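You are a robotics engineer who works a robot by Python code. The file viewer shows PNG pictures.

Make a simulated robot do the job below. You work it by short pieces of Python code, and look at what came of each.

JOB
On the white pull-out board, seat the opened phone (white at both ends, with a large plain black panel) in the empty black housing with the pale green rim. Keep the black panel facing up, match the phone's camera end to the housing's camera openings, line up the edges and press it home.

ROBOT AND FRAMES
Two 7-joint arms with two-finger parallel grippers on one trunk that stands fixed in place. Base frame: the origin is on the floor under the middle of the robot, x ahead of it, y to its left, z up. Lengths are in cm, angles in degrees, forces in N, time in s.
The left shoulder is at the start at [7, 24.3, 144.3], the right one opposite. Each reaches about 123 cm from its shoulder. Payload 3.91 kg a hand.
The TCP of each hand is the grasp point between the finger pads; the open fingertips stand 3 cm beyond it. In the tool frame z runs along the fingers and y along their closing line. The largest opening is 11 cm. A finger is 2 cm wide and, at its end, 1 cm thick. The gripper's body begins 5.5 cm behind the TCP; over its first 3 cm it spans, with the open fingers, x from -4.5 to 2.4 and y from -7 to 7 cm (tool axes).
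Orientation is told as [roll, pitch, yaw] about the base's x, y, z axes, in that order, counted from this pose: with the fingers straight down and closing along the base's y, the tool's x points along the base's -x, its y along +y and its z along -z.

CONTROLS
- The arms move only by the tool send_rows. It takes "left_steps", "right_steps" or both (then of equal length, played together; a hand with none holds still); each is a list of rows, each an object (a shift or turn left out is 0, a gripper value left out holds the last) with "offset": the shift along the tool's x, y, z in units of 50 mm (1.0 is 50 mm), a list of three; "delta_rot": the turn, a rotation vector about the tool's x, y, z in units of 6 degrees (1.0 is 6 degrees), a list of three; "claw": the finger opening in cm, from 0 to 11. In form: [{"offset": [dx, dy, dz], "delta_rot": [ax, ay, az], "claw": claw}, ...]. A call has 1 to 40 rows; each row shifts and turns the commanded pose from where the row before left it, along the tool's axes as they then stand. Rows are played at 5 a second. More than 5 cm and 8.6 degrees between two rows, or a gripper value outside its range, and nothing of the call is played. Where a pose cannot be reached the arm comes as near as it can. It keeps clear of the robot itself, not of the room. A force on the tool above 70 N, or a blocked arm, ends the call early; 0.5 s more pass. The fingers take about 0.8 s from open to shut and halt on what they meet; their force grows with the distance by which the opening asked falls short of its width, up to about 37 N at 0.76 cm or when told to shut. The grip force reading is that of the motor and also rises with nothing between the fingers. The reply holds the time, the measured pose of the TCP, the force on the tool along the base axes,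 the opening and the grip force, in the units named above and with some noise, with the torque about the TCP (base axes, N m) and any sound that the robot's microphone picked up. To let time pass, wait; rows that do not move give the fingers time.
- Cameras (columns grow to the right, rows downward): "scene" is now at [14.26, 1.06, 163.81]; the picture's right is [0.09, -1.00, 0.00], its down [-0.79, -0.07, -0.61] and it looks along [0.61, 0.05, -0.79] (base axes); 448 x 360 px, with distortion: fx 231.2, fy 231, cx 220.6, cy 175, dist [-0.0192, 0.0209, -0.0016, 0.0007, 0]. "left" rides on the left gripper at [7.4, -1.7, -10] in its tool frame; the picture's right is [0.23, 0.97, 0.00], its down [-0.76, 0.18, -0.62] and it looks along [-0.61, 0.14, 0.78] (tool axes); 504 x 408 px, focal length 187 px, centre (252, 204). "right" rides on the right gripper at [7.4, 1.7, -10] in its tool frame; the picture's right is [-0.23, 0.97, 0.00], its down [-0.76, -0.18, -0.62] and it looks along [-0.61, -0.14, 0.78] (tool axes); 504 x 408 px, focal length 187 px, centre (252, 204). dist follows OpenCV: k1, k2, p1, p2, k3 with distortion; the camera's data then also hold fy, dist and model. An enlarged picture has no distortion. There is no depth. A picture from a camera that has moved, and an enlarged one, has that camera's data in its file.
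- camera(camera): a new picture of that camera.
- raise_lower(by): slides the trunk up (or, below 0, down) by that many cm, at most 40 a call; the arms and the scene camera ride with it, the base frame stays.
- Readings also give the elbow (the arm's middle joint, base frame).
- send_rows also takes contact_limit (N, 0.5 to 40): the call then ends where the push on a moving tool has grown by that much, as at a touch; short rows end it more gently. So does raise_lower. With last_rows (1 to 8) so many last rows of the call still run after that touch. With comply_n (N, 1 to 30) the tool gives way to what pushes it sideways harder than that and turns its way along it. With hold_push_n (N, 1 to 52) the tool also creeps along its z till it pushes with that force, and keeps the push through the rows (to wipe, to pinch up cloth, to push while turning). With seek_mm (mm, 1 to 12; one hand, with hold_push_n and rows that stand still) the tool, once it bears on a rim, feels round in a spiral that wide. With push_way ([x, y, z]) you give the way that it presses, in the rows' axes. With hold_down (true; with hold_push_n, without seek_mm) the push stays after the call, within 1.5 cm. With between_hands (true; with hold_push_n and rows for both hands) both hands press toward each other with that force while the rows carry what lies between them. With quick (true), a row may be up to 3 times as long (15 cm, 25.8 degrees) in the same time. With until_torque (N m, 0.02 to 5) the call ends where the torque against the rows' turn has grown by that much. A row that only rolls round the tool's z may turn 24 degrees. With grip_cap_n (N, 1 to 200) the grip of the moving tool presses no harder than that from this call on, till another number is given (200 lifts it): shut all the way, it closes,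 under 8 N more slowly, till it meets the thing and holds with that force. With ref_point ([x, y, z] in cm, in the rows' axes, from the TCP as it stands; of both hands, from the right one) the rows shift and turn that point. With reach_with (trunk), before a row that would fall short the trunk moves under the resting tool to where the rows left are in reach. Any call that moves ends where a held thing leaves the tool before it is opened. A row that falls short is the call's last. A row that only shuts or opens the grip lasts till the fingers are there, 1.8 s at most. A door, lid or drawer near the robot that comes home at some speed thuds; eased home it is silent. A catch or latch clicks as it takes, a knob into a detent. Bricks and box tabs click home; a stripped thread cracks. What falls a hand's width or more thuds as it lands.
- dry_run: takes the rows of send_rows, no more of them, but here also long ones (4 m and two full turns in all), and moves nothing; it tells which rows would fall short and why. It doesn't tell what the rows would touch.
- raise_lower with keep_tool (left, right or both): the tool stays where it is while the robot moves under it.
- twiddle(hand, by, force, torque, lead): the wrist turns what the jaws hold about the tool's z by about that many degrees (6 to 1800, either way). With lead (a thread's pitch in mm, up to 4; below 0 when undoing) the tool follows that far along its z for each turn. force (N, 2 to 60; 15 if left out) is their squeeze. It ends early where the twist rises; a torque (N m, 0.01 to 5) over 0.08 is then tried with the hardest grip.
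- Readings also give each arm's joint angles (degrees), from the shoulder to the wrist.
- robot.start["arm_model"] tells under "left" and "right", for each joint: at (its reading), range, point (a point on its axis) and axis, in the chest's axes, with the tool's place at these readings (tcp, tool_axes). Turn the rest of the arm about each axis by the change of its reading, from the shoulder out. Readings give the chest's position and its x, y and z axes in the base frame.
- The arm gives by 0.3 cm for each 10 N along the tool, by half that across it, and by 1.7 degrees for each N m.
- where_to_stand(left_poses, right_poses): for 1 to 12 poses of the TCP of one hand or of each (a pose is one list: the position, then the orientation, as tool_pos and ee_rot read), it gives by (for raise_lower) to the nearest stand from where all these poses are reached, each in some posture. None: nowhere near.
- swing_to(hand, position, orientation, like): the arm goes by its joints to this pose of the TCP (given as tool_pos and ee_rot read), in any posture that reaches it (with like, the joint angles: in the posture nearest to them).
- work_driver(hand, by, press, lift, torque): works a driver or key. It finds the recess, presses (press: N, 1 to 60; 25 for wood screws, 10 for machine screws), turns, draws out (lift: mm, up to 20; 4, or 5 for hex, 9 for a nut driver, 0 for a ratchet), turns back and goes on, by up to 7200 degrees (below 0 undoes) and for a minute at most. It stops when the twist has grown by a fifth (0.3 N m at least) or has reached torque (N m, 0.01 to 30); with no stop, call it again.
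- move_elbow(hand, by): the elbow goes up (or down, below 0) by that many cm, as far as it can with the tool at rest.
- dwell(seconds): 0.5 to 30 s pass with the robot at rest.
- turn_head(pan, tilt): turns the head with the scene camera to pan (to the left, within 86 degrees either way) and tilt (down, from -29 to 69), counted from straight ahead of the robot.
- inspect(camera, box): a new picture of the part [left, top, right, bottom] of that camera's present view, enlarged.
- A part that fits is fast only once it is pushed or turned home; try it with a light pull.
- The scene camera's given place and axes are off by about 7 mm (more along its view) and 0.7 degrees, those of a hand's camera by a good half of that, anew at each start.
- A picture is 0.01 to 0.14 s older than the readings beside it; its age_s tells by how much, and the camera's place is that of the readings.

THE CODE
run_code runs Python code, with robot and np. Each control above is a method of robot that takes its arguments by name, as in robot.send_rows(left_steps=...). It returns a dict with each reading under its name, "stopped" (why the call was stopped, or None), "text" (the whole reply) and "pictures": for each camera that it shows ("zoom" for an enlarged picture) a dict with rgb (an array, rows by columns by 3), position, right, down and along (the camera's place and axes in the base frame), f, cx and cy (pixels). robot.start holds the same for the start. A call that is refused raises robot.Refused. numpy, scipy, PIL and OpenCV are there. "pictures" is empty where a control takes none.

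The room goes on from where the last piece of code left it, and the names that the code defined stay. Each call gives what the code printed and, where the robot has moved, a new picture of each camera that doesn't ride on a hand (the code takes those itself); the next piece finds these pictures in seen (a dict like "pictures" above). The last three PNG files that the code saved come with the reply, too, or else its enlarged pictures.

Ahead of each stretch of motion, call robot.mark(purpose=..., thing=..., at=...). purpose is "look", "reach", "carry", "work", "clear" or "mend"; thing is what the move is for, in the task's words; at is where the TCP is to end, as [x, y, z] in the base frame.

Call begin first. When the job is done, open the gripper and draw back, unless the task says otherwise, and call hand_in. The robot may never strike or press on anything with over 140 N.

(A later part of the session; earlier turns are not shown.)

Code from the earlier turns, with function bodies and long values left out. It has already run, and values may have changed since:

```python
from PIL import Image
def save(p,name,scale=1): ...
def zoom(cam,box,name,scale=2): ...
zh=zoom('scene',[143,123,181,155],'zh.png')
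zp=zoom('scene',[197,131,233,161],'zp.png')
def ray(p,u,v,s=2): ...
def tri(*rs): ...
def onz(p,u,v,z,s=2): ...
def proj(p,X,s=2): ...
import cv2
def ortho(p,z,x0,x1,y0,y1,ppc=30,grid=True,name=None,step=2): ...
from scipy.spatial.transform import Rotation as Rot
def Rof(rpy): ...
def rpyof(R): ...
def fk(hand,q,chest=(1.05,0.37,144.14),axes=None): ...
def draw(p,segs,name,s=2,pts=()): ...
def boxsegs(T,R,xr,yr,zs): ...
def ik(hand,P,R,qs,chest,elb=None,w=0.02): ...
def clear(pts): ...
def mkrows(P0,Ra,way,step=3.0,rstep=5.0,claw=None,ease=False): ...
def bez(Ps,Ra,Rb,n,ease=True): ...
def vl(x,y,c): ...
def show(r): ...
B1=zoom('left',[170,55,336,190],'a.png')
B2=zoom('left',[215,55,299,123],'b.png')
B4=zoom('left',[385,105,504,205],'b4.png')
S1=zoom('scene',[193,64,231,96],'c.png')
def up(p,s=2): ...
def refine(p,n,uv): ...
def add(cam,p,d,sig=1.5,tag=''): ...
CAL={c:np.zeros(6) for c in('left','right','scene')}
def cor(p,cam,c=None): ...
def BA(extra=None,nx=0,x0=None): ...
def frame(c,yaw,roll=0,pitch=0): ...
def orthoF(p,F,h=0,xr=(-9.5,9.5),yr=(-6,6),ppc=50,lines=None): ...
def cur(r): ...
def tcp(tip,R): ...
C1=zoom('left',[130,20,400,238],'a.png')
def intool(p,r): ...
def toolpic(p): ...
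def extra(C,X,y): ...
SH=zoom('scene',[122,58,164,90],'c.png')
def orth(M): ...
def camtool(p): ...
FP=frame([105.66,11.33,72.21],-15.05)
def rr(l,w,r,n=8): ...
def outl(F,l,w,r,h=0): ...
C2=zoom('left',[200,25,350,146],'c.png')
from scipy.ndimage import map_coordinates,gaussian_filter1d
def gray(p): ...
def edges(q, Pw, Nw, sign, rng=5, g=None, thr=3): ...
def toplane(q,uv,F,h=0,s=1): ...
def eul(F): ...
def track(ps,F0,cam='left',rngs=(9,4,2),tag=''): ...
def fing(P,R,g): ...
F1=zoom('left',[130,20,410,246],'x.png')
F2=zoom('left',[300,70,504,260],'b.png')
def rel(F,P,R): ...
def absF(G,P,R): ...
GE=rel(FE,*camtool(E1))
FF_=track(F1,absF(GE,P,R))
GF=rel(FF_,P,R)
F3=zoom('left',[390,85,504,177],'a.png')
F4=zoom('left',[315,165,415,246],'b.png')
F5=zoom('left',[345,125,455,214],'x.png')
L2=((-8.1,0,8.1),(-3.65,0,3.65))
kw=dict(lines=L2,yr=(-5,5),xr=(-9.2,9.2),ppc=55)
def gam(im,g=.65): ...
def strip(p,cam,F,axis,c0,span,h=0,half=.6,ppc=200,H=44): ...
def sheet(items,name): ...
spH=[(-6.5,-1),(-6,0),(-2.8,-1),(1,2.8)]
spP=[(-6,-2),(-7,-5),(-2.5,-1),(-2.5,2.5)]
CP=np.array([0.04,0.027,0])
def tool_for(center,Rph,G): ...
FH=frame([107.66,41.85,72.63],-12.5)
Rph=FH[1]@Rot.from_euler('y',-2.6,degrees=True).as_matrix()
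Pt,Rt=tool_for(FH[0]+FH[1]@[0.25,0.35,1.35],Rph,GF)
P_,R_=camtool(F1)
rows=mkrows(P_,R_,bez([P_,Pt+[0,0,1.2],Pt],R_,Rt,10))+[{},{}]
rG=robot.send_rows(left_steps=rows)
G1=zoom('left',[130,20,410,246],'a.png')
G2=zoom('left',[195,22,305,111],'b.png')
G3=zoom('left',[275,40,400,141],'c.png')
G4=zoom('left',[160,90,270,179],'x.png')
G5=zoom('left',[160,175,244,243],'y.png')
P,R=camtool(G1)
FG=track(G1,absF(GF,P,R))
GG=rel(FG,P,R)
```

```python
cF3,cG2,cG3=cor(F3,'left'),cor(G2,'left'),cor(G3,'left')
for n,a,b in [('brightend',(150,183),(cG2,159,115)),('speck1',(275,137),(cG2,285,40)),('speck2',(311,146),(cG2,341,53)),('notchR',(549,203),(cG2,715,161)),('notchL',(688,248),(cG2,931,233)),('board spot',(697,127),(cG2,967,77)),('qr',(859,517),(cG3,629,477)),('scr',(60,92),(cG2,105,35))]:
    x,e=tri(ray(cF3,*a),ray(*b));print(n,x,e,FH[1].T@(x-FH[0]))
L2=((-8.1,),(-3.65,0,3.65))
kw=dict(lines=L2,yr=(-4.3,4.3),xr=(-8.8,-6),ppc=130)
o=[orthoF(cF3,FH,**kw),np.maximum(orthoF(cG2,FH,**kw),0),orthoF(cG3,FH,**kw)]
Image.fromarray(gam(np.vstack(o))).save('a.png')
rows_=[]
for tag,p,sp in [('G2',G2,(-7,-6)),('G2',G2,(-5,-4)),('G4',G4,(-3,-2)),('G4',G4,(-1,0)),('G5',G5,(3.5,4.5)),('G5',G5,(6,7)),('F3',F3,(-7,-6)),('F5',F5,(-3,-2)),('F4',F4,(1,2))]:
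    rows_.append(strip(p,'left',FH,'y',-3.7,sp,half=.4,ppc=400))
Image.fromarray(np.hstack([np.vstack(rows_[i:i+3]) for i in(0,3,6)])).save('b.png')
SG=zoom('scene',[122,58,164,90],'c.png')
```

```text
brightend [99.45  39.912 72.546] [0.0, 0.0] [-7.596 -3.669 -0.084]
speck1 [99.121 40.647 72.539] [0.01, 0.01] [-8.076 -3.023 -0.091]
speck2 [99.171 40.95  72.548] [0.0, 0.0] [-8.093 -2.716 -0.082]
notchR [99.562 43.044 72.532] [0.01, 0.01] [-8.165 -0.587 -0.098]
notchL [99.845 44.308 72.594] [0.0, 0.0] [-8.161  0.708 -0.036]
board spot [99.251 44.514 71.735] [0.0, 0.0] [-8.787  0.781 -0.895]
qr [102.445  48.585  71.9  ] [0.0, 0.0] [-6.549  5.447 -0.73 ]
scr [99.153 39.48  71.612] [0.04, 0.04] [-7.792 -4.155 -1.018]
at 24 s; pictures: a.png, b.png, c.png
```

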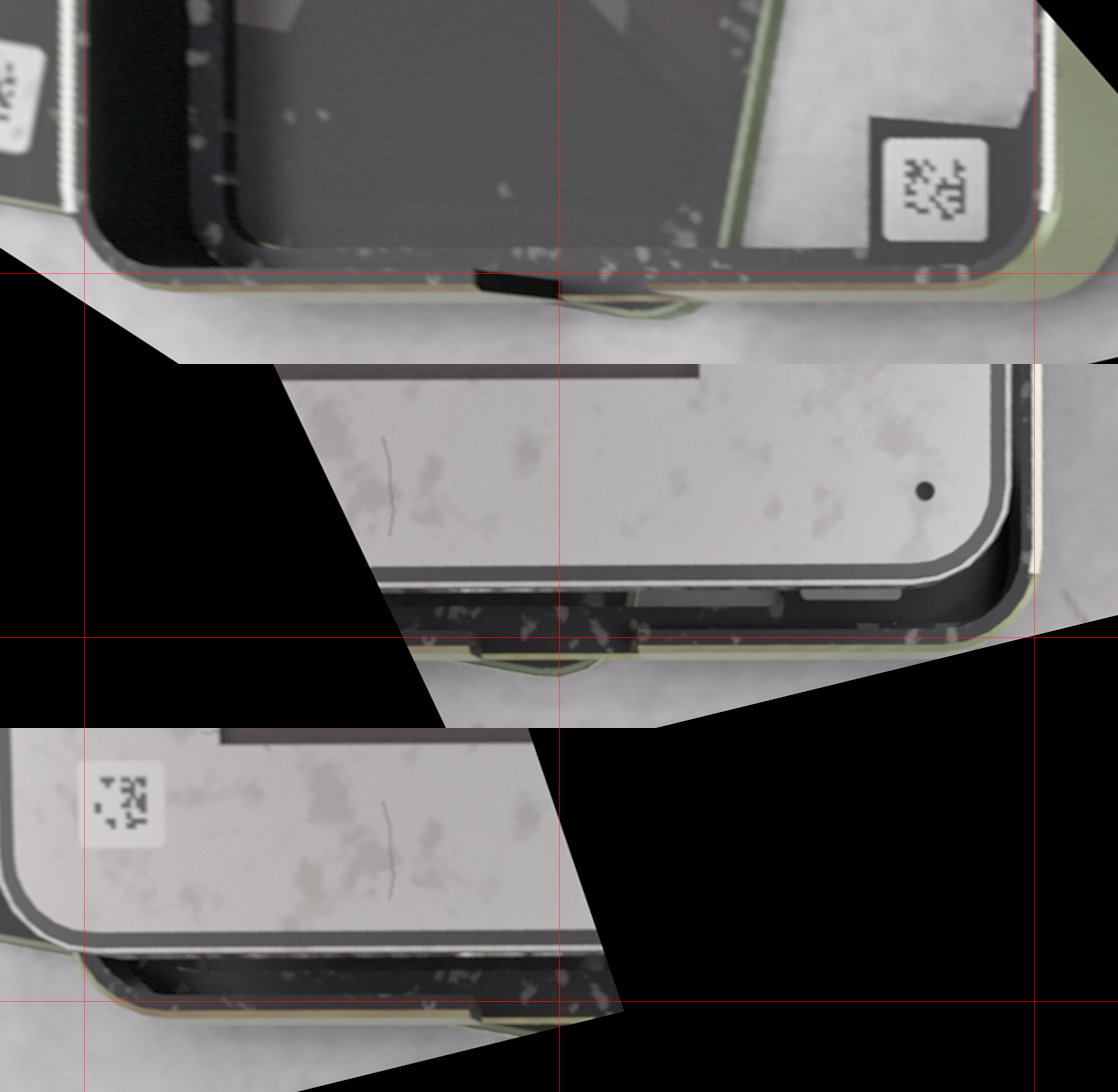

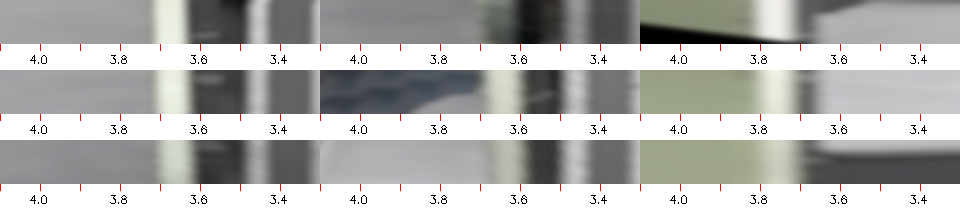

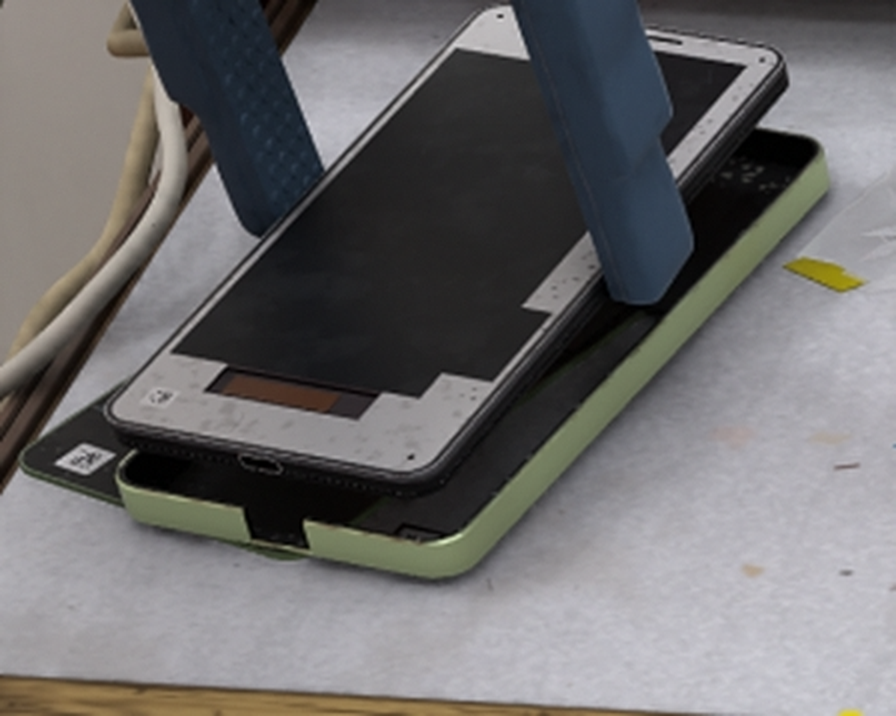

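```python
def prof(p,F,axis,c0,t0,half=.35,w=.25,cam='left'):
    q=cor(p,cam);s=np.arange(c0-half,c0+half,.004);t=np.linspace(t0-w,t0+w,25)
    Sg,Tg=np.meshgrid(s,t);Pp=np.stack([Tg,Sg,0*Sg] if axis=='y' else [Sg,Tg,0*Sg],-1)@F[1].T+F[0]
    uv=proj(q,Pp,1);return s,map_coordinates(gray(p),[uv[...,1],uv[...,0]],order=1).mean(0)
def steps(p,F,axis,c0,t0,half=.35,thr=.5,**k):
    s,v=prof(p,F,axis,c0,t0,half,**k);d=gaussian_filter1d(v,2.5,order=1)
    return [(round(float(s[i]),3),round(float(d[i]),1)) for i in range(3,len(s)-3) if abs(d[i])>thr and abs(d[i])>=abs(d[i-1]) and abs(d[i])>abs(d[i+1])]
print('phone')
for p,t in((G2,-6.7),(G2,-5.3),(G4,-1.5),(G5,3),(G5,6)): print('R',t,steps(p,FG,'y',-3.55,t,.18))
for p,t in((G3,-6.7),(G3,-5),(F1,-6.7),(F1,-2.5),(F1,3),(F1,6.8)): print('L',t,steps(p,FG if p is G3 else FF_,'y',3.58,t,.18))
for p,t in((G2,-2.5),(G2,-1.2),(G3,1.3),(G3,2.5)): print('N',t,steps(p,FG,'x',-8,t,.2))
for t in(-2,1.8): print('F',t,steps(G5,FG,'x',8.05,t,.25))
FH=frame(FH[0]+FH[1]@[0,.08,-.1],-12.28);print('housing',FH[0])
for p,t in((G2,-6.7),(G2,-5.3),(G4,-1.5),(G5,4),(G5,6.5)): print('R',t,steps(p,FH,'y',-3.72,t,.2))
for p,t in((G2,-2.3),(G2,-1.2),(G3,1.3),(G3,2.4)): print('N',t,steps(p,FH,'x',-8.15,t,.2))
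for t in(-7.8,-7.9,-8.0): print('corners',t,steps(G2,FH,'y',-3.55,t,.3,w=.02),steps(G3,FH,'y',3.55,t,.3,w=.02))
```

```text
phone
R -6.7 [(-3.678, -1.4), (-3.61, 15.8), (-3.566, -12.6), (-3.458, 12.8)]
R -5.3 [(-3.67, -1.7), (-3.606, 14.0), (-3.562, -11.2), (-3.458, 11.2)]
R -1.5 [(-3.714, -3.9), (-3.602, 7.8), (-3.55, -6.5), (-3.45, 7.3)]
R 3 [(-3.686, -13.4), (-3.59, 13.8), (-3.542, -9.7), (-3.438, 9.7), (-3.386, -0.6)]
R 6 [(-3.534, -9.4), (-3.434, 9.6)]
L -6.7 [(3.52, -9.9), (3.62, 9.9), (3.672, -12.2)]
L -5 [(3.52, -8.7), (3.62, 8.2), (3.672, -10.3)]
L -6.7 [(3.512, -4.7), (3.6, 4.4)]
L -2.5 [(3.504, -3.1), (3.604, 3.1)]
L 3 [(3.492, -2.7), (3.612, 3.0)]
L 6.8 [(3.484, -2.1), (3.616, 2.2)]
N -2.5 [(-8.148, 7.2), (-8.076, -3.6), (-8.04, 16.2), (-8.004, -15.4), (-7.888, 14.3)]
N -1.2 [(-8.188, 3.7), (-8.044, 13.5), (-8.004, -14.3), (-7.892, 13.7)]
N 1.3 [(-8.18, -0.7), (-8.084, 4.1), (-8.048, 12.2), (-8.008, -12.1), (-7.896, 11.6)]
N 2.5 [(-8.092, 5.3), (-8.048, 12.9), (-8.012, -12.8), (-7.9, 12.5)]
F -2 [(7.988, -5.9), (8.072, 5.1), (8.16, -0.6)]
F 1.8 []
housing [107.677  41.928  72.53 ]
R -6.7 [(-3.78, 11.1), (-3.708, -19.4), (-3.62, -1.2), (-3.544, 16.1)]
R -5.3 [(-3.784, 11.4), (-3.708, -18.4), (-3.552, 13.7)]
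R -1.5 [(-3.784, 3.5), (-3.708, -9.3), (-3.572, 8.6), (-3.532, -3.5)]
R 4 [(-3.904, 1.4), (-3.796, 9.9), (-3.712, -13.2), (-3.64, -1.0), (-3.596, 13.2), (-3.544, -9.4)]
R 6.5 [(-3.816, -1.7), (-3.776, 2.7), (-3.712, -10.0), (-3.612, 12.1), (-3.552, -9.3)]
N -2.3 [(-8.314, -0.6), (-8.27, 2.1), (-8.214, -2.9), (-8.154, -7.5), (-8.034, -1.5), (-7.99, -0.8)]
N -1.2 [(-8.306, -0.6), (-8.27, 3.4), (-8.214, -4.4), (-8.154, -7.3), (-8.034, -1.9)]
N 1.3 [(-8.314, -0.6), (-8.27, 2.5), (-8.21, -3.6), (-8.154, -6.7), (-8.026, -1.3)]
N 2.4 [(-8.266, 1.8), (-8.21, -3.4), (-8.15, -6.4), (-8.034, -1.0)]
corners -7.8 [(-3.69, 1.9), (-3.63, -9.8), (-3.478, -2.9)] [(3.486, 2.5), (3.646, 6.3)]
corners -7.9 [(-3.554, -8.2), (-3.378, -2.1)] [(3.374, 2.0), (3.566, 7.0)]
corners -8.0 [(-3.45, -5.7)] [(3.282, 1.5), (3.326, -1.5), (3.43, 3.1), (3.474, 2.9), (3.53, 2.5)]
at 24 s; pictures: none, as the robot has not moved
```

```python
CP=np.array([0.04,0.031,0])
FH=frame(FH[0]+FH[1]@[0,.007,0],-12.28)
def measure(FH,G,save_=True):
    Z=[zoom('left',b,'x.png') for b in([130,20,410,246],[195,22,305,111],[275,40,400,141],[160,90,270,179],[160,175,244,243])]
    P,R=camtool(Z[0]);F=track(Z[0],absF(G,P,R));G2_=rel(F,P,R)
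    print('in hand',G2_[0],Rot.from_matrix(GE[1].T@G2_[1]).as_rotvec(degrees=True))
    for p,t in((Z[1],-6.7),(Z[1],-5.3),(Z[3],-3),(Z[4],4),(Z[4],6.5)): print('R',t,steps(p,FH,'y',-3.75,t,.2,thr=1.5))
    for p,t in((Z[1],-2.3),(Z[1],-1.2),(Z[2],1.3),(Z[2],2.4)): print('N',t,steps(p,FH,'x',-8.15,t,.2,thr=1.5))
    print('phone in FH',FH[1].T@(F[0]+F[1]@CP-FH[0]),eul((0,FH[1].T@F[1])))
    for p,n in zip(Z,('a.png','b.png','c.png')): Image.fromarray(gam(up(p))).save(n)
    return Z,F,G2_
Rph=FH[1]@Rot.from_euler('y',-2.7,degrees=True).as_matrix()
Pt,Rt=tool_for(FH[0]+FH[1]@[0.02,0,1.02],Rph,GG)
P_,R_=camtool(G1);print(Pt-P_)
rows=mkrows(P_,R_,bez([P_,Pt],R_,Rt,2))+[{},{}]
rH=robot.send_rows(left_steps=rows,contact_limit=4); show(rH);print(Pt,rpyof(Rt))
ZH,FHp,GH=measure(FH,GG)
```

```text
[-0.281 -0.19  -0.338]
None | {'clock': 25.1, 'left_tool_pos': [107.39, 42.03, 76.53], 'left_ee_rot': [-0.1, -8.6, -12.1], 'left_contact_force': [-0.6, -0.3, -0.9], 'left_mean force': [0.48, -0.04, -0.96], 'left_torque': [0.01, 0.0, -0.01], 'left_finger_gap': 7.17, 'left_grip_force': 10.9, 'left_joint angles': [64.8, 20.9, -24.3, 46.5, 33.7, -97.1, -9.8], 'left_elbow': [54.44, 42.22, 85.59], 'right_tool_pos': [87.49, -14.54, 55.91], "left joints allow a turn about the tool's z of": [170.0, -200.0], 'chest position': [1.19, 0.06, 104.38]}
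[107.346  41.986  76.39 ] [ -0.058  -8.502 -12.071]
 phone [107.698  41.874  73.589] [ -0.188  -2.764 -12.261] n 82 med 0.01
in hand [ 0.108 -0.008  2.857] [-0.025 -0.004 -0.009]
R -6.7 [(-3.838, 10.3), (-3.774, -4.9), (-3.734, -11.3), (-3.618, 11.7)]
R -5.3 [(-3.842, 10.1), (-3.782, -5.2), (-3.738, -10.3), (-3.626, 10.4)]
R -3 [(-3.842, 6.8), (-3.75, -8.0), (-3.634, 8.5)]
R 4 [(-3.846, 5.8), (-3.782, -8.8), (-3.662, 9.3)]
R 6.5 [(-3.874, -1.7), (-3.834, 4.4), (-3.786, -9.2), (-3.674, 9.4)]
N -2.3 [(-8.31, 2.5), (-8.246, -3.2), (-8.186, -7.6)]
N -1.2 [(-8.31, 3.2), (-8.246, -3.9), (-8.186, -7.2), (-8.066, -1.5), (-7.966, 2.2)]
N 1.3 [(-8.31, 2.6), (-8.246, -3.4), (-8.182, -7.0), (-8.058, -1.5), (-7.966, 3.3)]
N 2.4 [(-8.306, 1.8), (-8.242, -4.2), (-8.182, -5.4), (-7.97, 2.5)]
phone in FH [ 0.071 -0.024  1.061] [-0.188 -2.764  0.019]
at 25 s; pictures: scene, a.png, b.png, c.png
```

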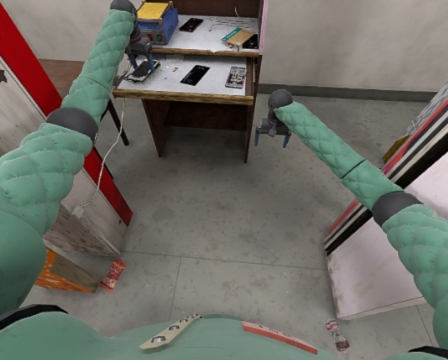

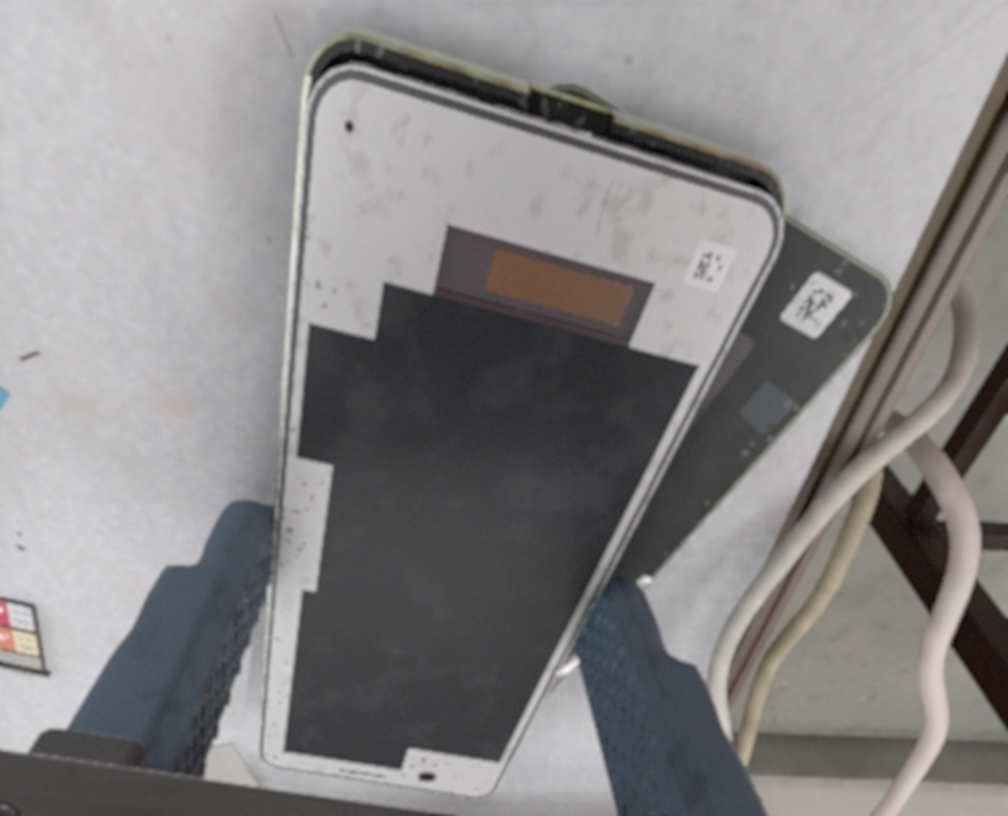

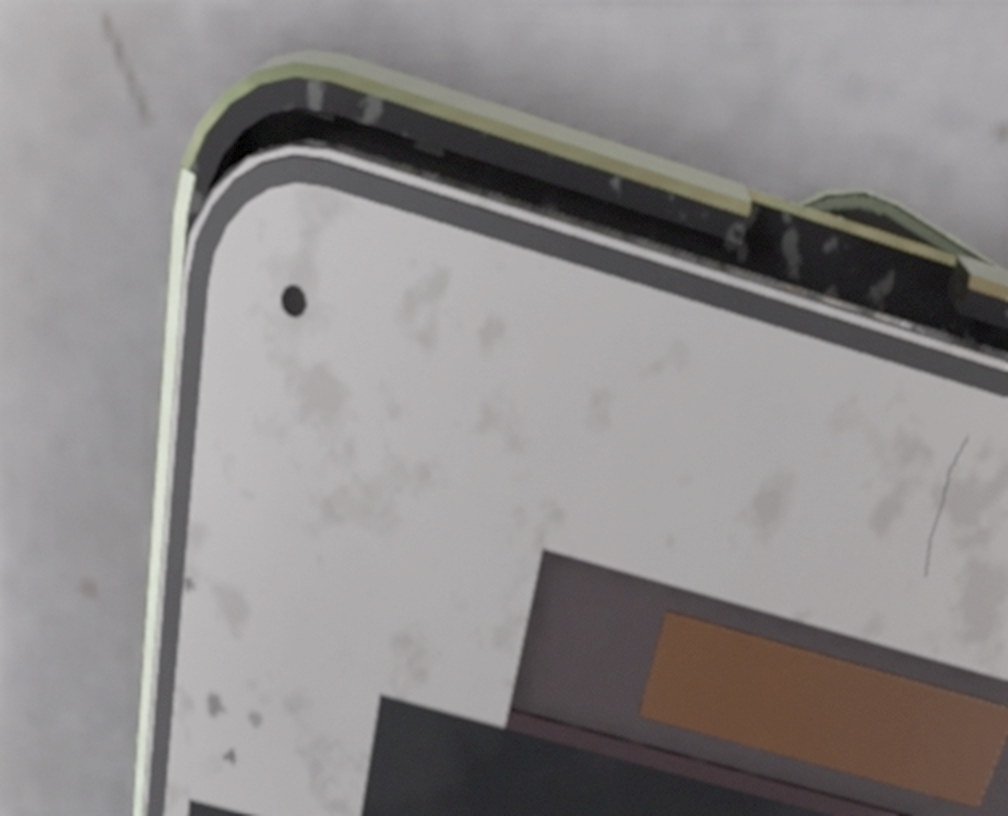

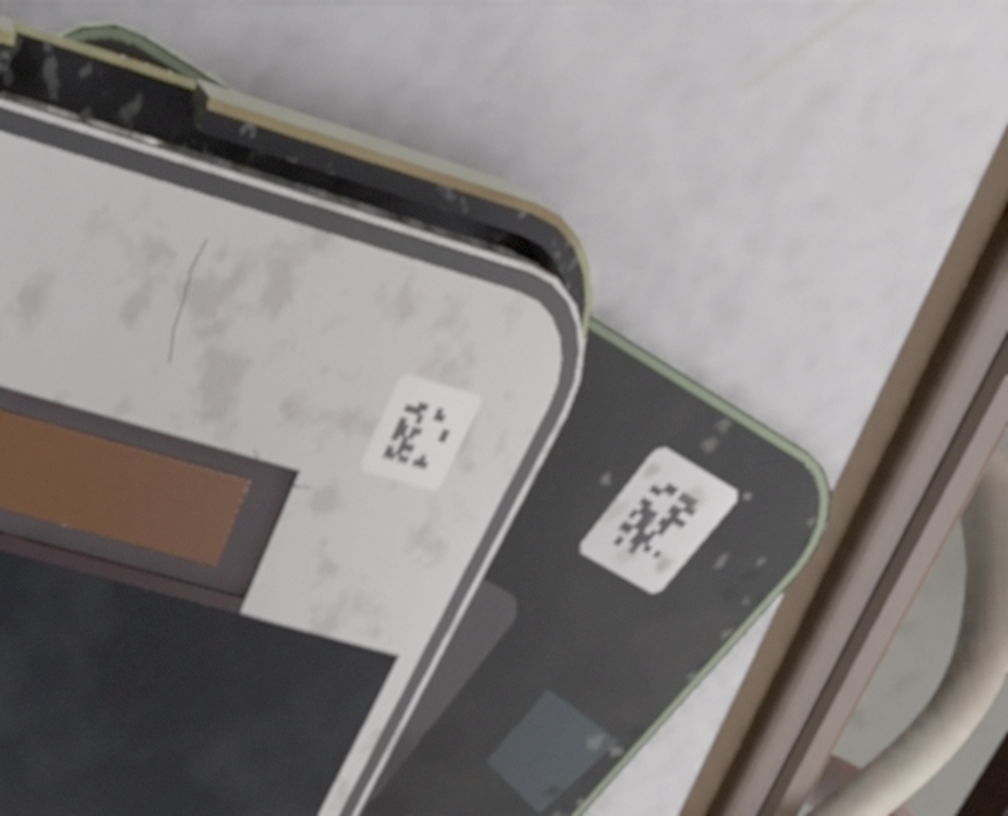

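```python
P_,R_=camtool(ZH[0])
w1=P_+FH[1]@[-.07,-.025,-.12];w2=P_+FH[1]@[-.09,-.025,-.47]
rows=mkrows(P_,R_,[(w1,R_),(w2,R_)],step=.15)+[{},{},{}]
rI=robot.send_rows(left_steps=rows,contact_limit=4); print(rI['text'])
ZI,FI,GI=measure(FH,GH)
SI=zoom('scene',[122,58,164,90],'d.png')
```

```text
clock: 26.7
left_tool_pos: [107.3, 42.01, 76.08]
left_ee_rot: [0.1, -8.4, -12.2]
left_contact_force: [-0.6, 0.3, 0.4]
left_mean force: [0.08, 0.13, 0.54]
left_torque: [0.05, 0.1, -0.03]
left_finger_gap: 7.19
left_grip_force: 11.1
left_joint angles: [64.6, 21.0, -24.3, 46.4, 33.6, -97.0, -9.9]
left_elbow: [54.41, 41.92, 85.43]
right_tool_pos: [87.49, -14.54, 55.91]
right_ee_rot: [-0.1, 0.1, 0.1]
right_contact_force: [-0.2, 0.4, -0.4]
right_mean force: [-0.35, -0.24, 0.33]
right_torque: [0.04, -0.03, 0.0]
right_finger_gap: 10.99
right_grip_force: 0.0
right_joint angles: [47.5, 23.7, -50.7, 78.8, -131.9, 97.2, -141.5]
right_elbow: [45.9, -43.33, 72.06]
left joints allow a turn about the tool's z of: [170.0, -200.0]
trunk travel left (down, up): [-48.8, 45.2]
chest position: [1.18, 0.05, 104.38]
chest axes: [[0.9999, 0.0, -0.0116], [0.0, 1.0, -0.0008], [0.0116, 0.0008, 0.9999]]
head pan, tilt: [5.0, 51.8]
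 phone [107.715  41.9    73.19 ] [ -0.173  -1.081 -12.341] n 82 med 0.01
in hand [ 0.1   -0.007  2.853] [-0.229  1.481  0.022]
R -6.7 [(-3.882, 10.6), (-3.81, -18.7), (-3.71, 14.7), (-3.666, -11.7), (-3.562, 7.6)]
R -5.3 [(-3.886, 10.5), (-3.81, -17.2), (-3.71, 12.9), (-3.666, -10.7), (-3.562, 8.1)]
R -3 [(-3.89, 7.3), (-3.814, -13.0), (-3.718, 9.8), (-3.67, -7.9), (-3.566, 7.0)]
R 4 [(-3.898, 7.6), (-3.822, -15.6), (-3.73, 13.6), (-3.678, -10.8), (-3.57, 11.0)]
R 6.5 [(-3.894, 2.4), (-3.83, -11.2), (-3.738, 12.4), (-3.682, -10.5), (-3.574, 10.5)]
N -2.3 [(-8.194, 2.5), (-8.122, -3.1), (-8.062, -8.3), (-7.986, 4.2)]
N -1.2 [(-8.194, 3.3), (-8.122, -3.7), (-8.062, -8.3), (-7.99, 5.3)]
N 1.3 [(-8.186, 2.5), (-8.118, -3.2), (-8.054, -7.5), (-7.994, 5.5)]
N 2.4 [(-8.182, 1.7), (-8.114, -4.3), (-8.054, -6.1), (-7.998, 5.0)]
phone in FH [0.082 0.004 0.661] [-0.173 -1.081 -0.061]
at 27 s; pictures: scene, b.png, c.png, d.png
```

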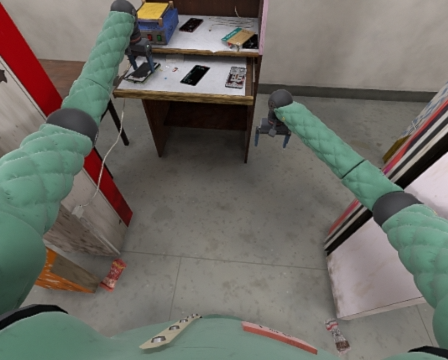

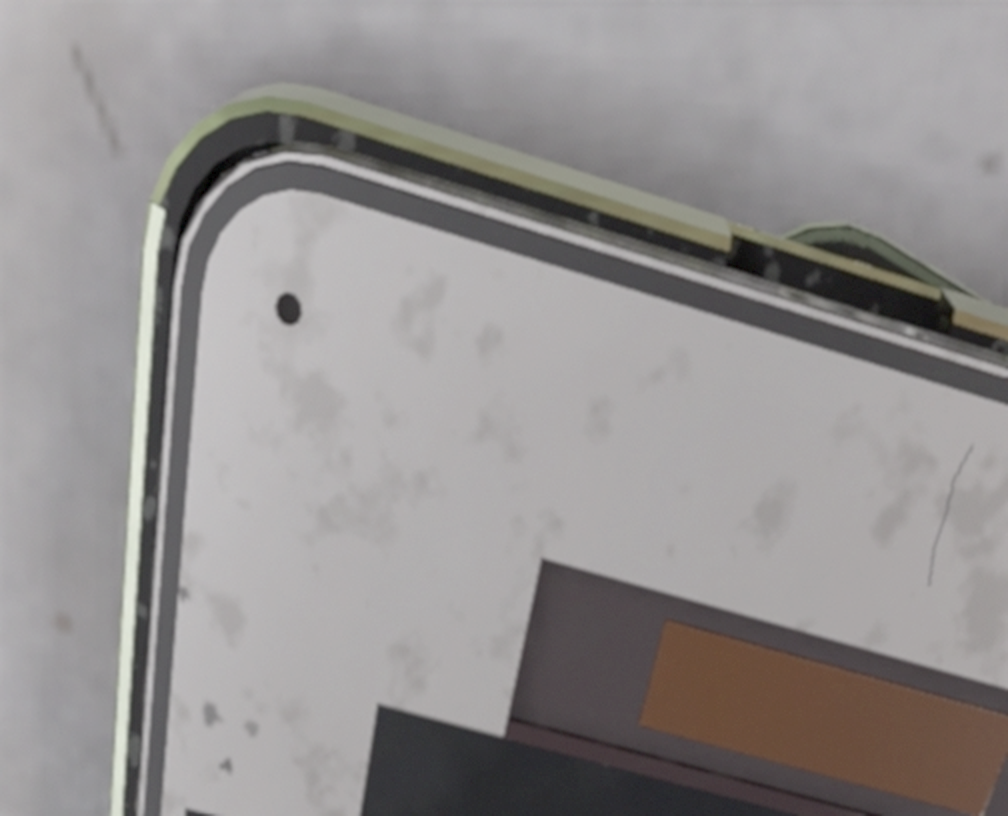

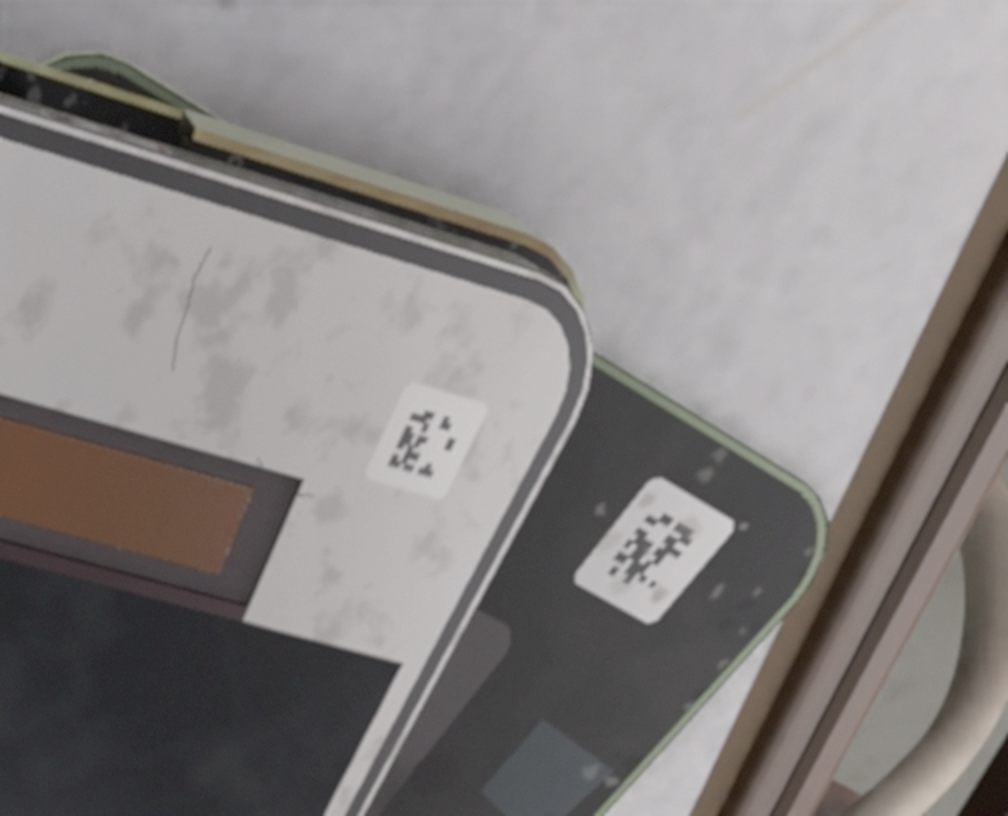

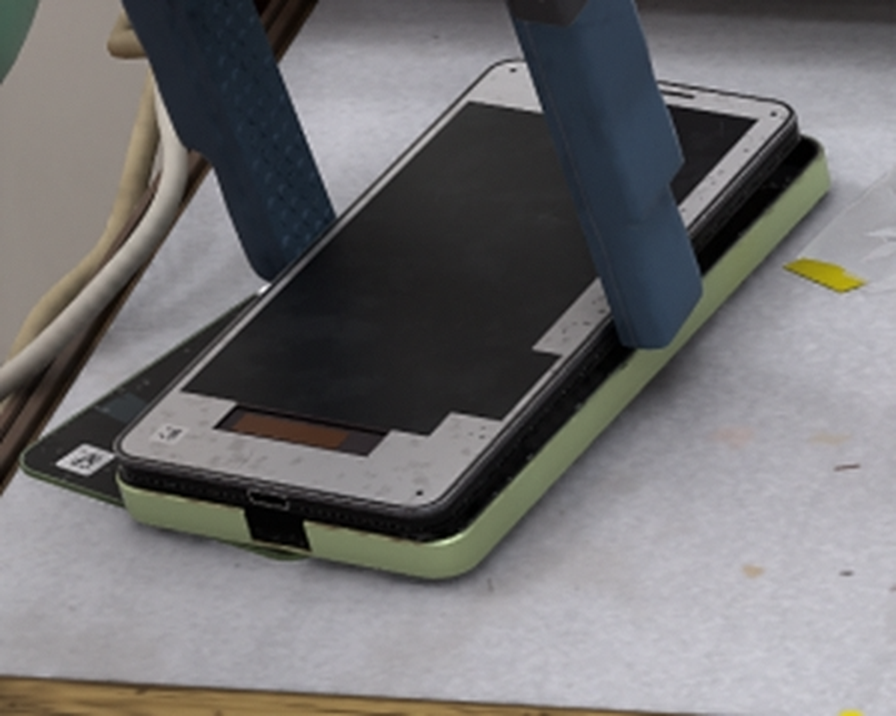

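```python
SI2=zoom('scene',[126,72,148,88],'a.png');print(SI2['f'])
im=gam(up(SI2,4),.5);Image.fromarray(im[450:1150,150:1500]).save('a.png')
Ia=zoom('left',[205,25,255,65],'b.png');Ib=zoom('left',[305,55,355,95],'c.png');print(Ia['f'])
Image.fromarray(gam(up(Ia),.5)).save('b.png');Image.fromarray(gam(up(Ib),.5)).save('c.png')
```

```text
3513.4
1882.4
at 27 s; pictures: a.png, b.png, c.png
```

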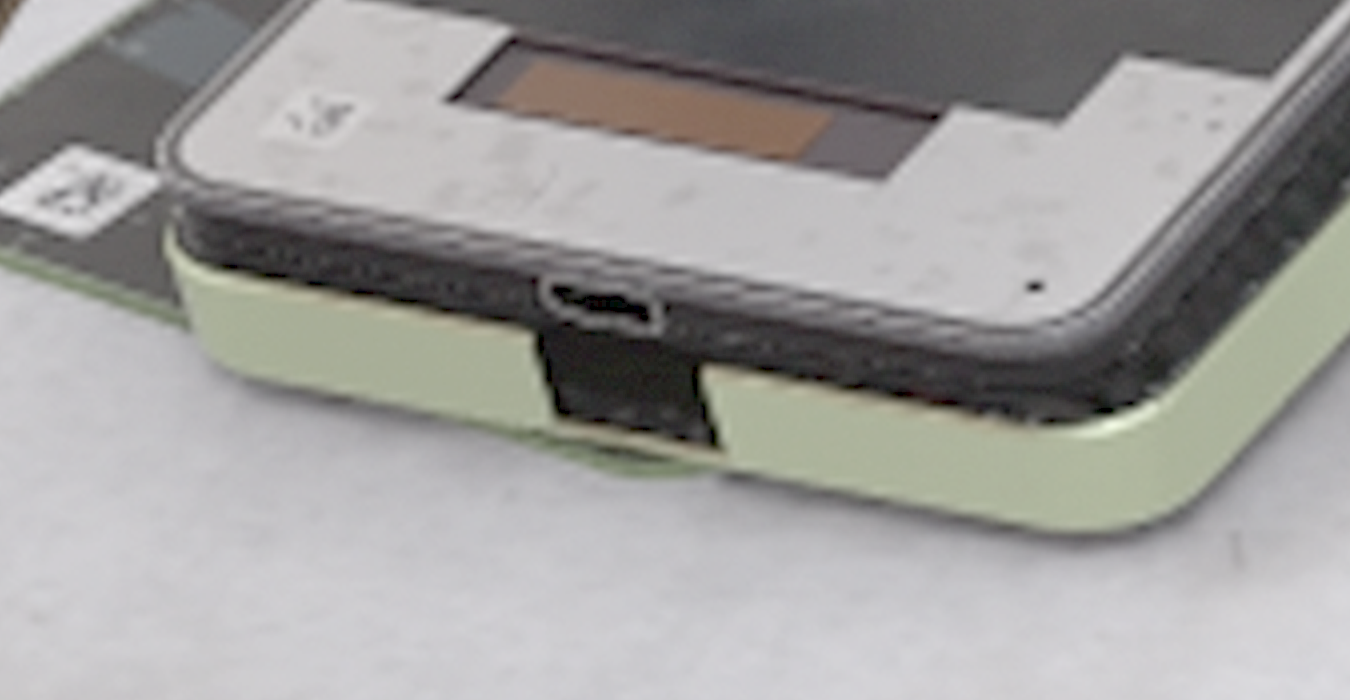

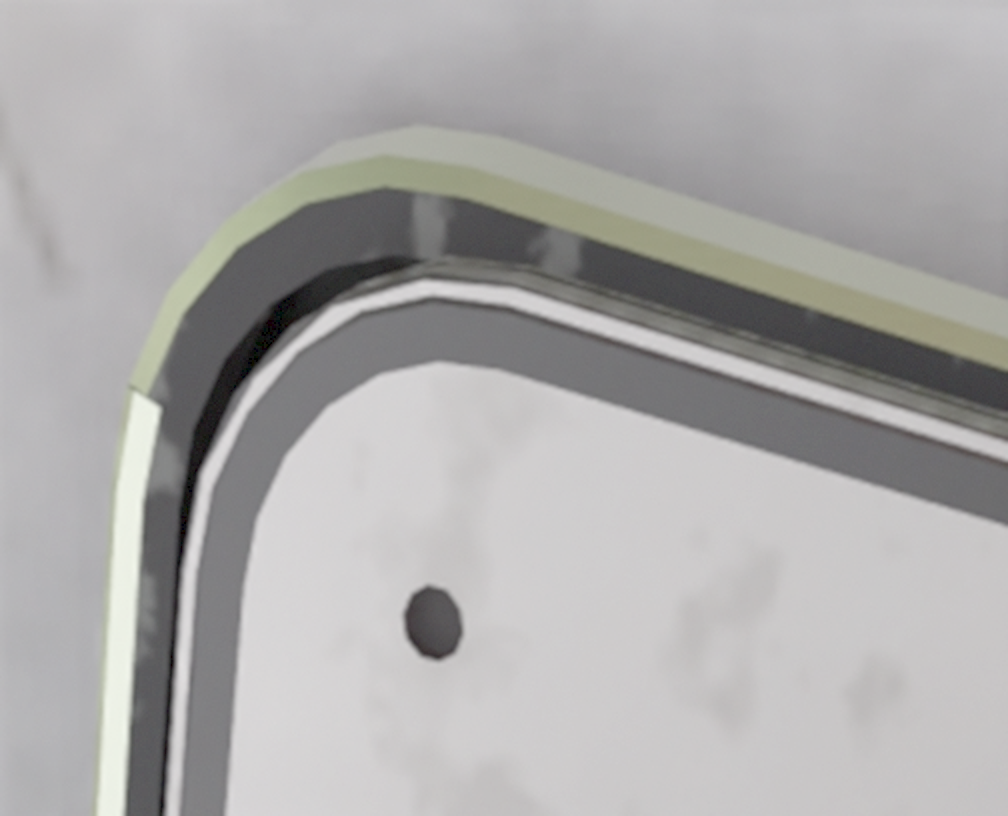

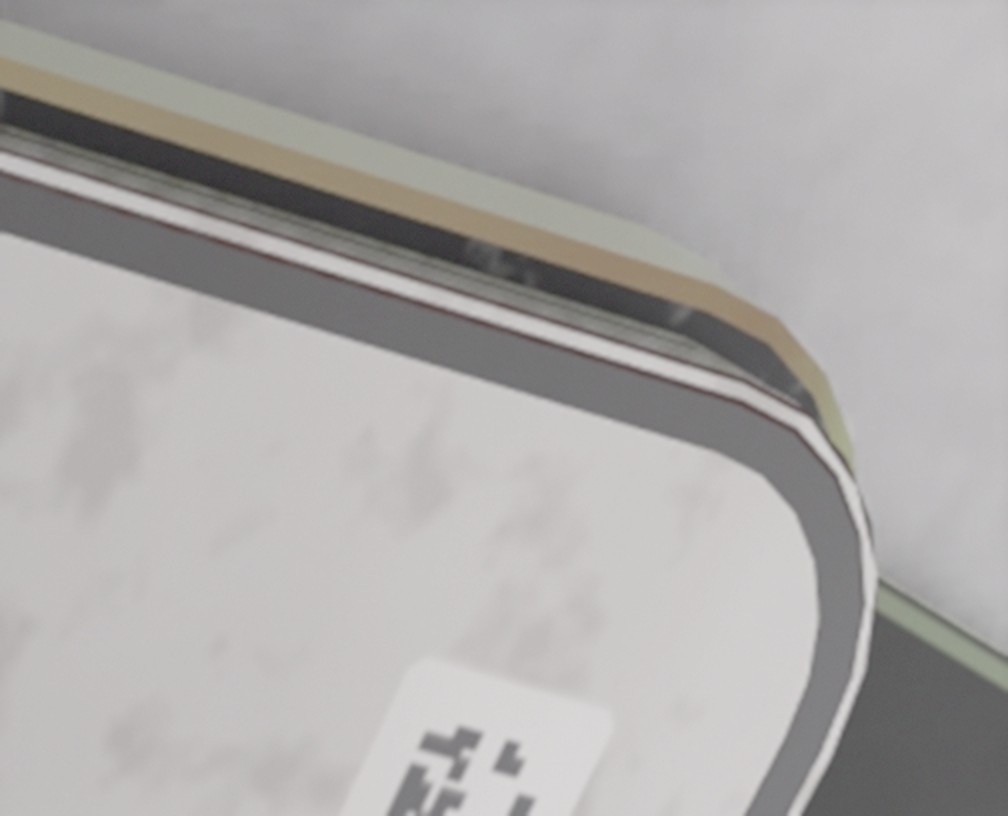

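```python
def inF(q,F):
    o=dict(q);o['position']=F[1].T@(q['position']-F[0])
    for k in('right','down','along'): o[k]=F[1].T@q[k]
    return o
def outF(q,F):
    o=dict(q);o['position']=F[1]@q['position']+F[0]
    for k in('right','down','along'): o[k]=F[1]@q[k]
    return o
FSI=track([SI,SI2],FI,'scene')
qS=outF(inF(cor(SI2,'scene'),FSI),FI); qS1=outF(inF(cor(SI,'scene'),FSI),FI)
cI=cor(ZI[1],'left')
for n,a,b in(('notchR',(700,368+450),(731,243)),('notchL',(531,333+450),(953,322))):
    x,e=tri(ray(qS,*a,s=4),ray(cI,*b));print(n,FH[1].T@(x-FH[0]),e,FI[1].T@(x-FI[0])-CP)
CAL['none']=np.zeros(6)
for dz in(0,-.1):
    F_=frame(FH[0]+[0,0,dz],-12.28);print('dz',dz)
    for t in(-2.3,2): print(' scene N',t,steps(qS,F_,'x',-8.1,t,.35,thr=.6,w=.5,cam='none'))
    for t in(-6.5,-3.5,6): print(' scene R',t,steps(qS1,F_,'y',-3.8,t,.35,thr=.6,w=.7,cam='none'))
    print(' hand N',steps(Ia,F_,'x',-8.05,-2.4,.2,thr=1,w=.15),steps(Ib,F_,'x',-8.05,2.1,.2,thr=1,w=.15))
    print(' hand R',steps(Ia,F_,'y',-3.75,-6.9,.2,thr=1,w=.1))
print('phone',steps(Ia,FI,'x',-8.02,-2.4,.2,thr=1,w=.15),steps(Ia,FI,'y',-3.6,-6.9,.2,thr=1,w=.1), inF(cI,FI)['position'])
```

```text
phone [107.215  41.871  73.394] [ -0.185  -1.228 -12.093] n 105 med 0.11
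notchR [-8.411 -0.385  0.183] [0.46, 0.46] [-8.501 -0.397 -0.319]
notchL [-8.344  0.949  0.106] [0.46, 0.46] [-8.437  0.937 -0.393]
dz 0
 scene N -2.3 [(-8.11, -3.1)]
 scene N 2 [(-8.094, -3.4)]
 scene R -6.5 [(-3.894, -3.4)]
 scene R -3.5 [(-3.894, -3.0)]
 scene R 6 [(-3.906, -2.6)]
 hand N [(-8.194, 3.4), (-8.122, -3.6), (-8.066, -10.0), (-7.966, 4.3), (-7.93, 16.4), (-7.898, -18.7)] [(-8.182, 3.3), (-8.114, -4.1), (-8.058, -8.9), (-7.99, 5.4), (-7.934, 14.4), (-7.902, -16.7)]
 hand R [(-3.878, 13.1), (-3.81, -25.1), (-3.73, -2.2), (-3.698, 22.6), (-3.666, -16.5)]
dz -0.1
 scene N -2.3 [(-7.966, -3.0)]
 scene N 2 [(-7.954, -3.4)]
 scene R -6.5 [(-3.786, -3.5)]
 scene R -3.5 [(-3.786, -3.1)]
 scene R 6 [(-3.794, -2.6)]
 hand N [(-8.182, 3.4), (-8.114, -3.6), (-8.054, -10.0), (-7.954, 4.3), (-7.918, 16.4), (-7.886, -18.5)] [(-8.222, -1.0), (-8.174, 3.3), (-8.102, -4.0), (-8.046, -8.9), (-7.978, 5.4), (-7.918, 14.6), (-7.89, -16.6)]
 hand R [(-3.894, 13.0), (-3.826, -24.7), (-3.746, -2.2), (-3.714, 23.1), (-3.682, -16.8), (-3.562, 14.2)]
phone [(-8.168, -10.0), (-8.072, 4.6), (-8.036, 16.1), (-8.008, -18.4), (-7.888, 16.4)] [(-3.772, 13.7), (-3.708, -25.1), (-3.632, -1.7), (-3.6, 17.4), (-3.568, -12.3), (-3.452, 9.9)] [-9.304 -1.917 11.679]
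at 27 s; pictures: none, as the robot has not moved
```

```python
P_,R_=camtool(ZI[0])
FH=frame(FH[0]+FH[1]@[0.15,-0.095,-0.05],-12.33)
robot.mark(purpose='work',thing='opened phone, lining up its edges with the housing',at=(P_+[.08,-.12,-.15]).tolist())
rows=mkrows(P_,R_,[(P_+FH[1]@[.07,-.04,0.02],R_),(P_+FH[1]@[.09,-.09,0.0],R_)])+[{},{},{}]
rJ=robot.send_rows(left_steps=rows,contact_limit=4); show(rJ)
ZJ,FJ,GJ=measure(FH,GI)
SJ=zoom('scene',[122,58,164,90],'d.png')
```

```text
None | {'clock': 27.9, 'left_tool_pos': [107.21, 41.93, 76.12], 'left_ee_rot': [-0.2, -8.5, -12.1], 'left_contact_force': [0.4, 0.7, -0.7], 'left_mean force': [0.26, 0.12, -0.62], 'left_torque': [0.03, -0.02, -0.01], 'left_finger_gap': 7.18, 'left_grip_force': 11.3, 'left_joint angles': [64.5, 20.9, -24.3, 46.5, 33.6, -96.8, -9.8], 'left_elbow': [54.55, 42.17, 85.43], 'right_tool_pos': [87.49, -14.54, 55.91], "left joints allow a turn about the tool's z of": [170.0, -200.0], 'chest position': [1.19, 0.06, 104.38]}
 phone [107.637  41.771  73.105] [ -0.263  -1.149 -12.276] n 82 med 0.01
in hand [ 0.099 -0.007  2.853] [-0.265  1.585  0.028]
R -6.7 [(-3.854, 10.9), (-3.786, -13.3), (-3.754, 7.4), (-3.722, -11.7), (-3.61, 11.8)]
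R -5.3 [(-3.85, 9.5), (-3.786, -10.7), (-3.754, 5.4), (-3.722, -10.8), (-3.61, 10.4)]
R -3 [(-3.85, 6.4), (-3.786, -6.6), (-3.754, 3.4), (-3.718, -9.5), (-3.61, 9.4)]
R 4 [(-3.838, 4.3), (-3.782, -2.9), (-3.754, 1.8), (-3.714, -9.3), (-3.606, 9.3)]
R 6.5 [(-3.854, -2.0), (-3.758, 2.7), (-3.714, -8.4), (-3.606, 8.6)]
N -2.3 [(-8.33, -8.0), (-8.214, -1.6), (-8.182, 2.7), (-8.134, 14.7), (-8.094, -13.8), (-7.974, 13.2)]
N -1.2 [(-8.33, -7.5), (-8.186, 3.9), (-8.134, 12.4), (-8.094, -13.0), (-7.978, 12.6)]
N 1.3 [(-8.334, -7.1), (-8.194, 2.9), (-8.142, 12.4), (-8.102, -12.3), (-7.986, 11.7)]
N 2.4 [(-8.334, -5.7), (-8.198, 2.1), (-8.146, 14.2), (-8.106, -12.9), (-7.99, 12.5)]
phone in FH [-0.116 -0.043  0.626] [-0.263 -1.149  0.054]
at 28 s; pictures: scene, b.png, c.png, d.png
```

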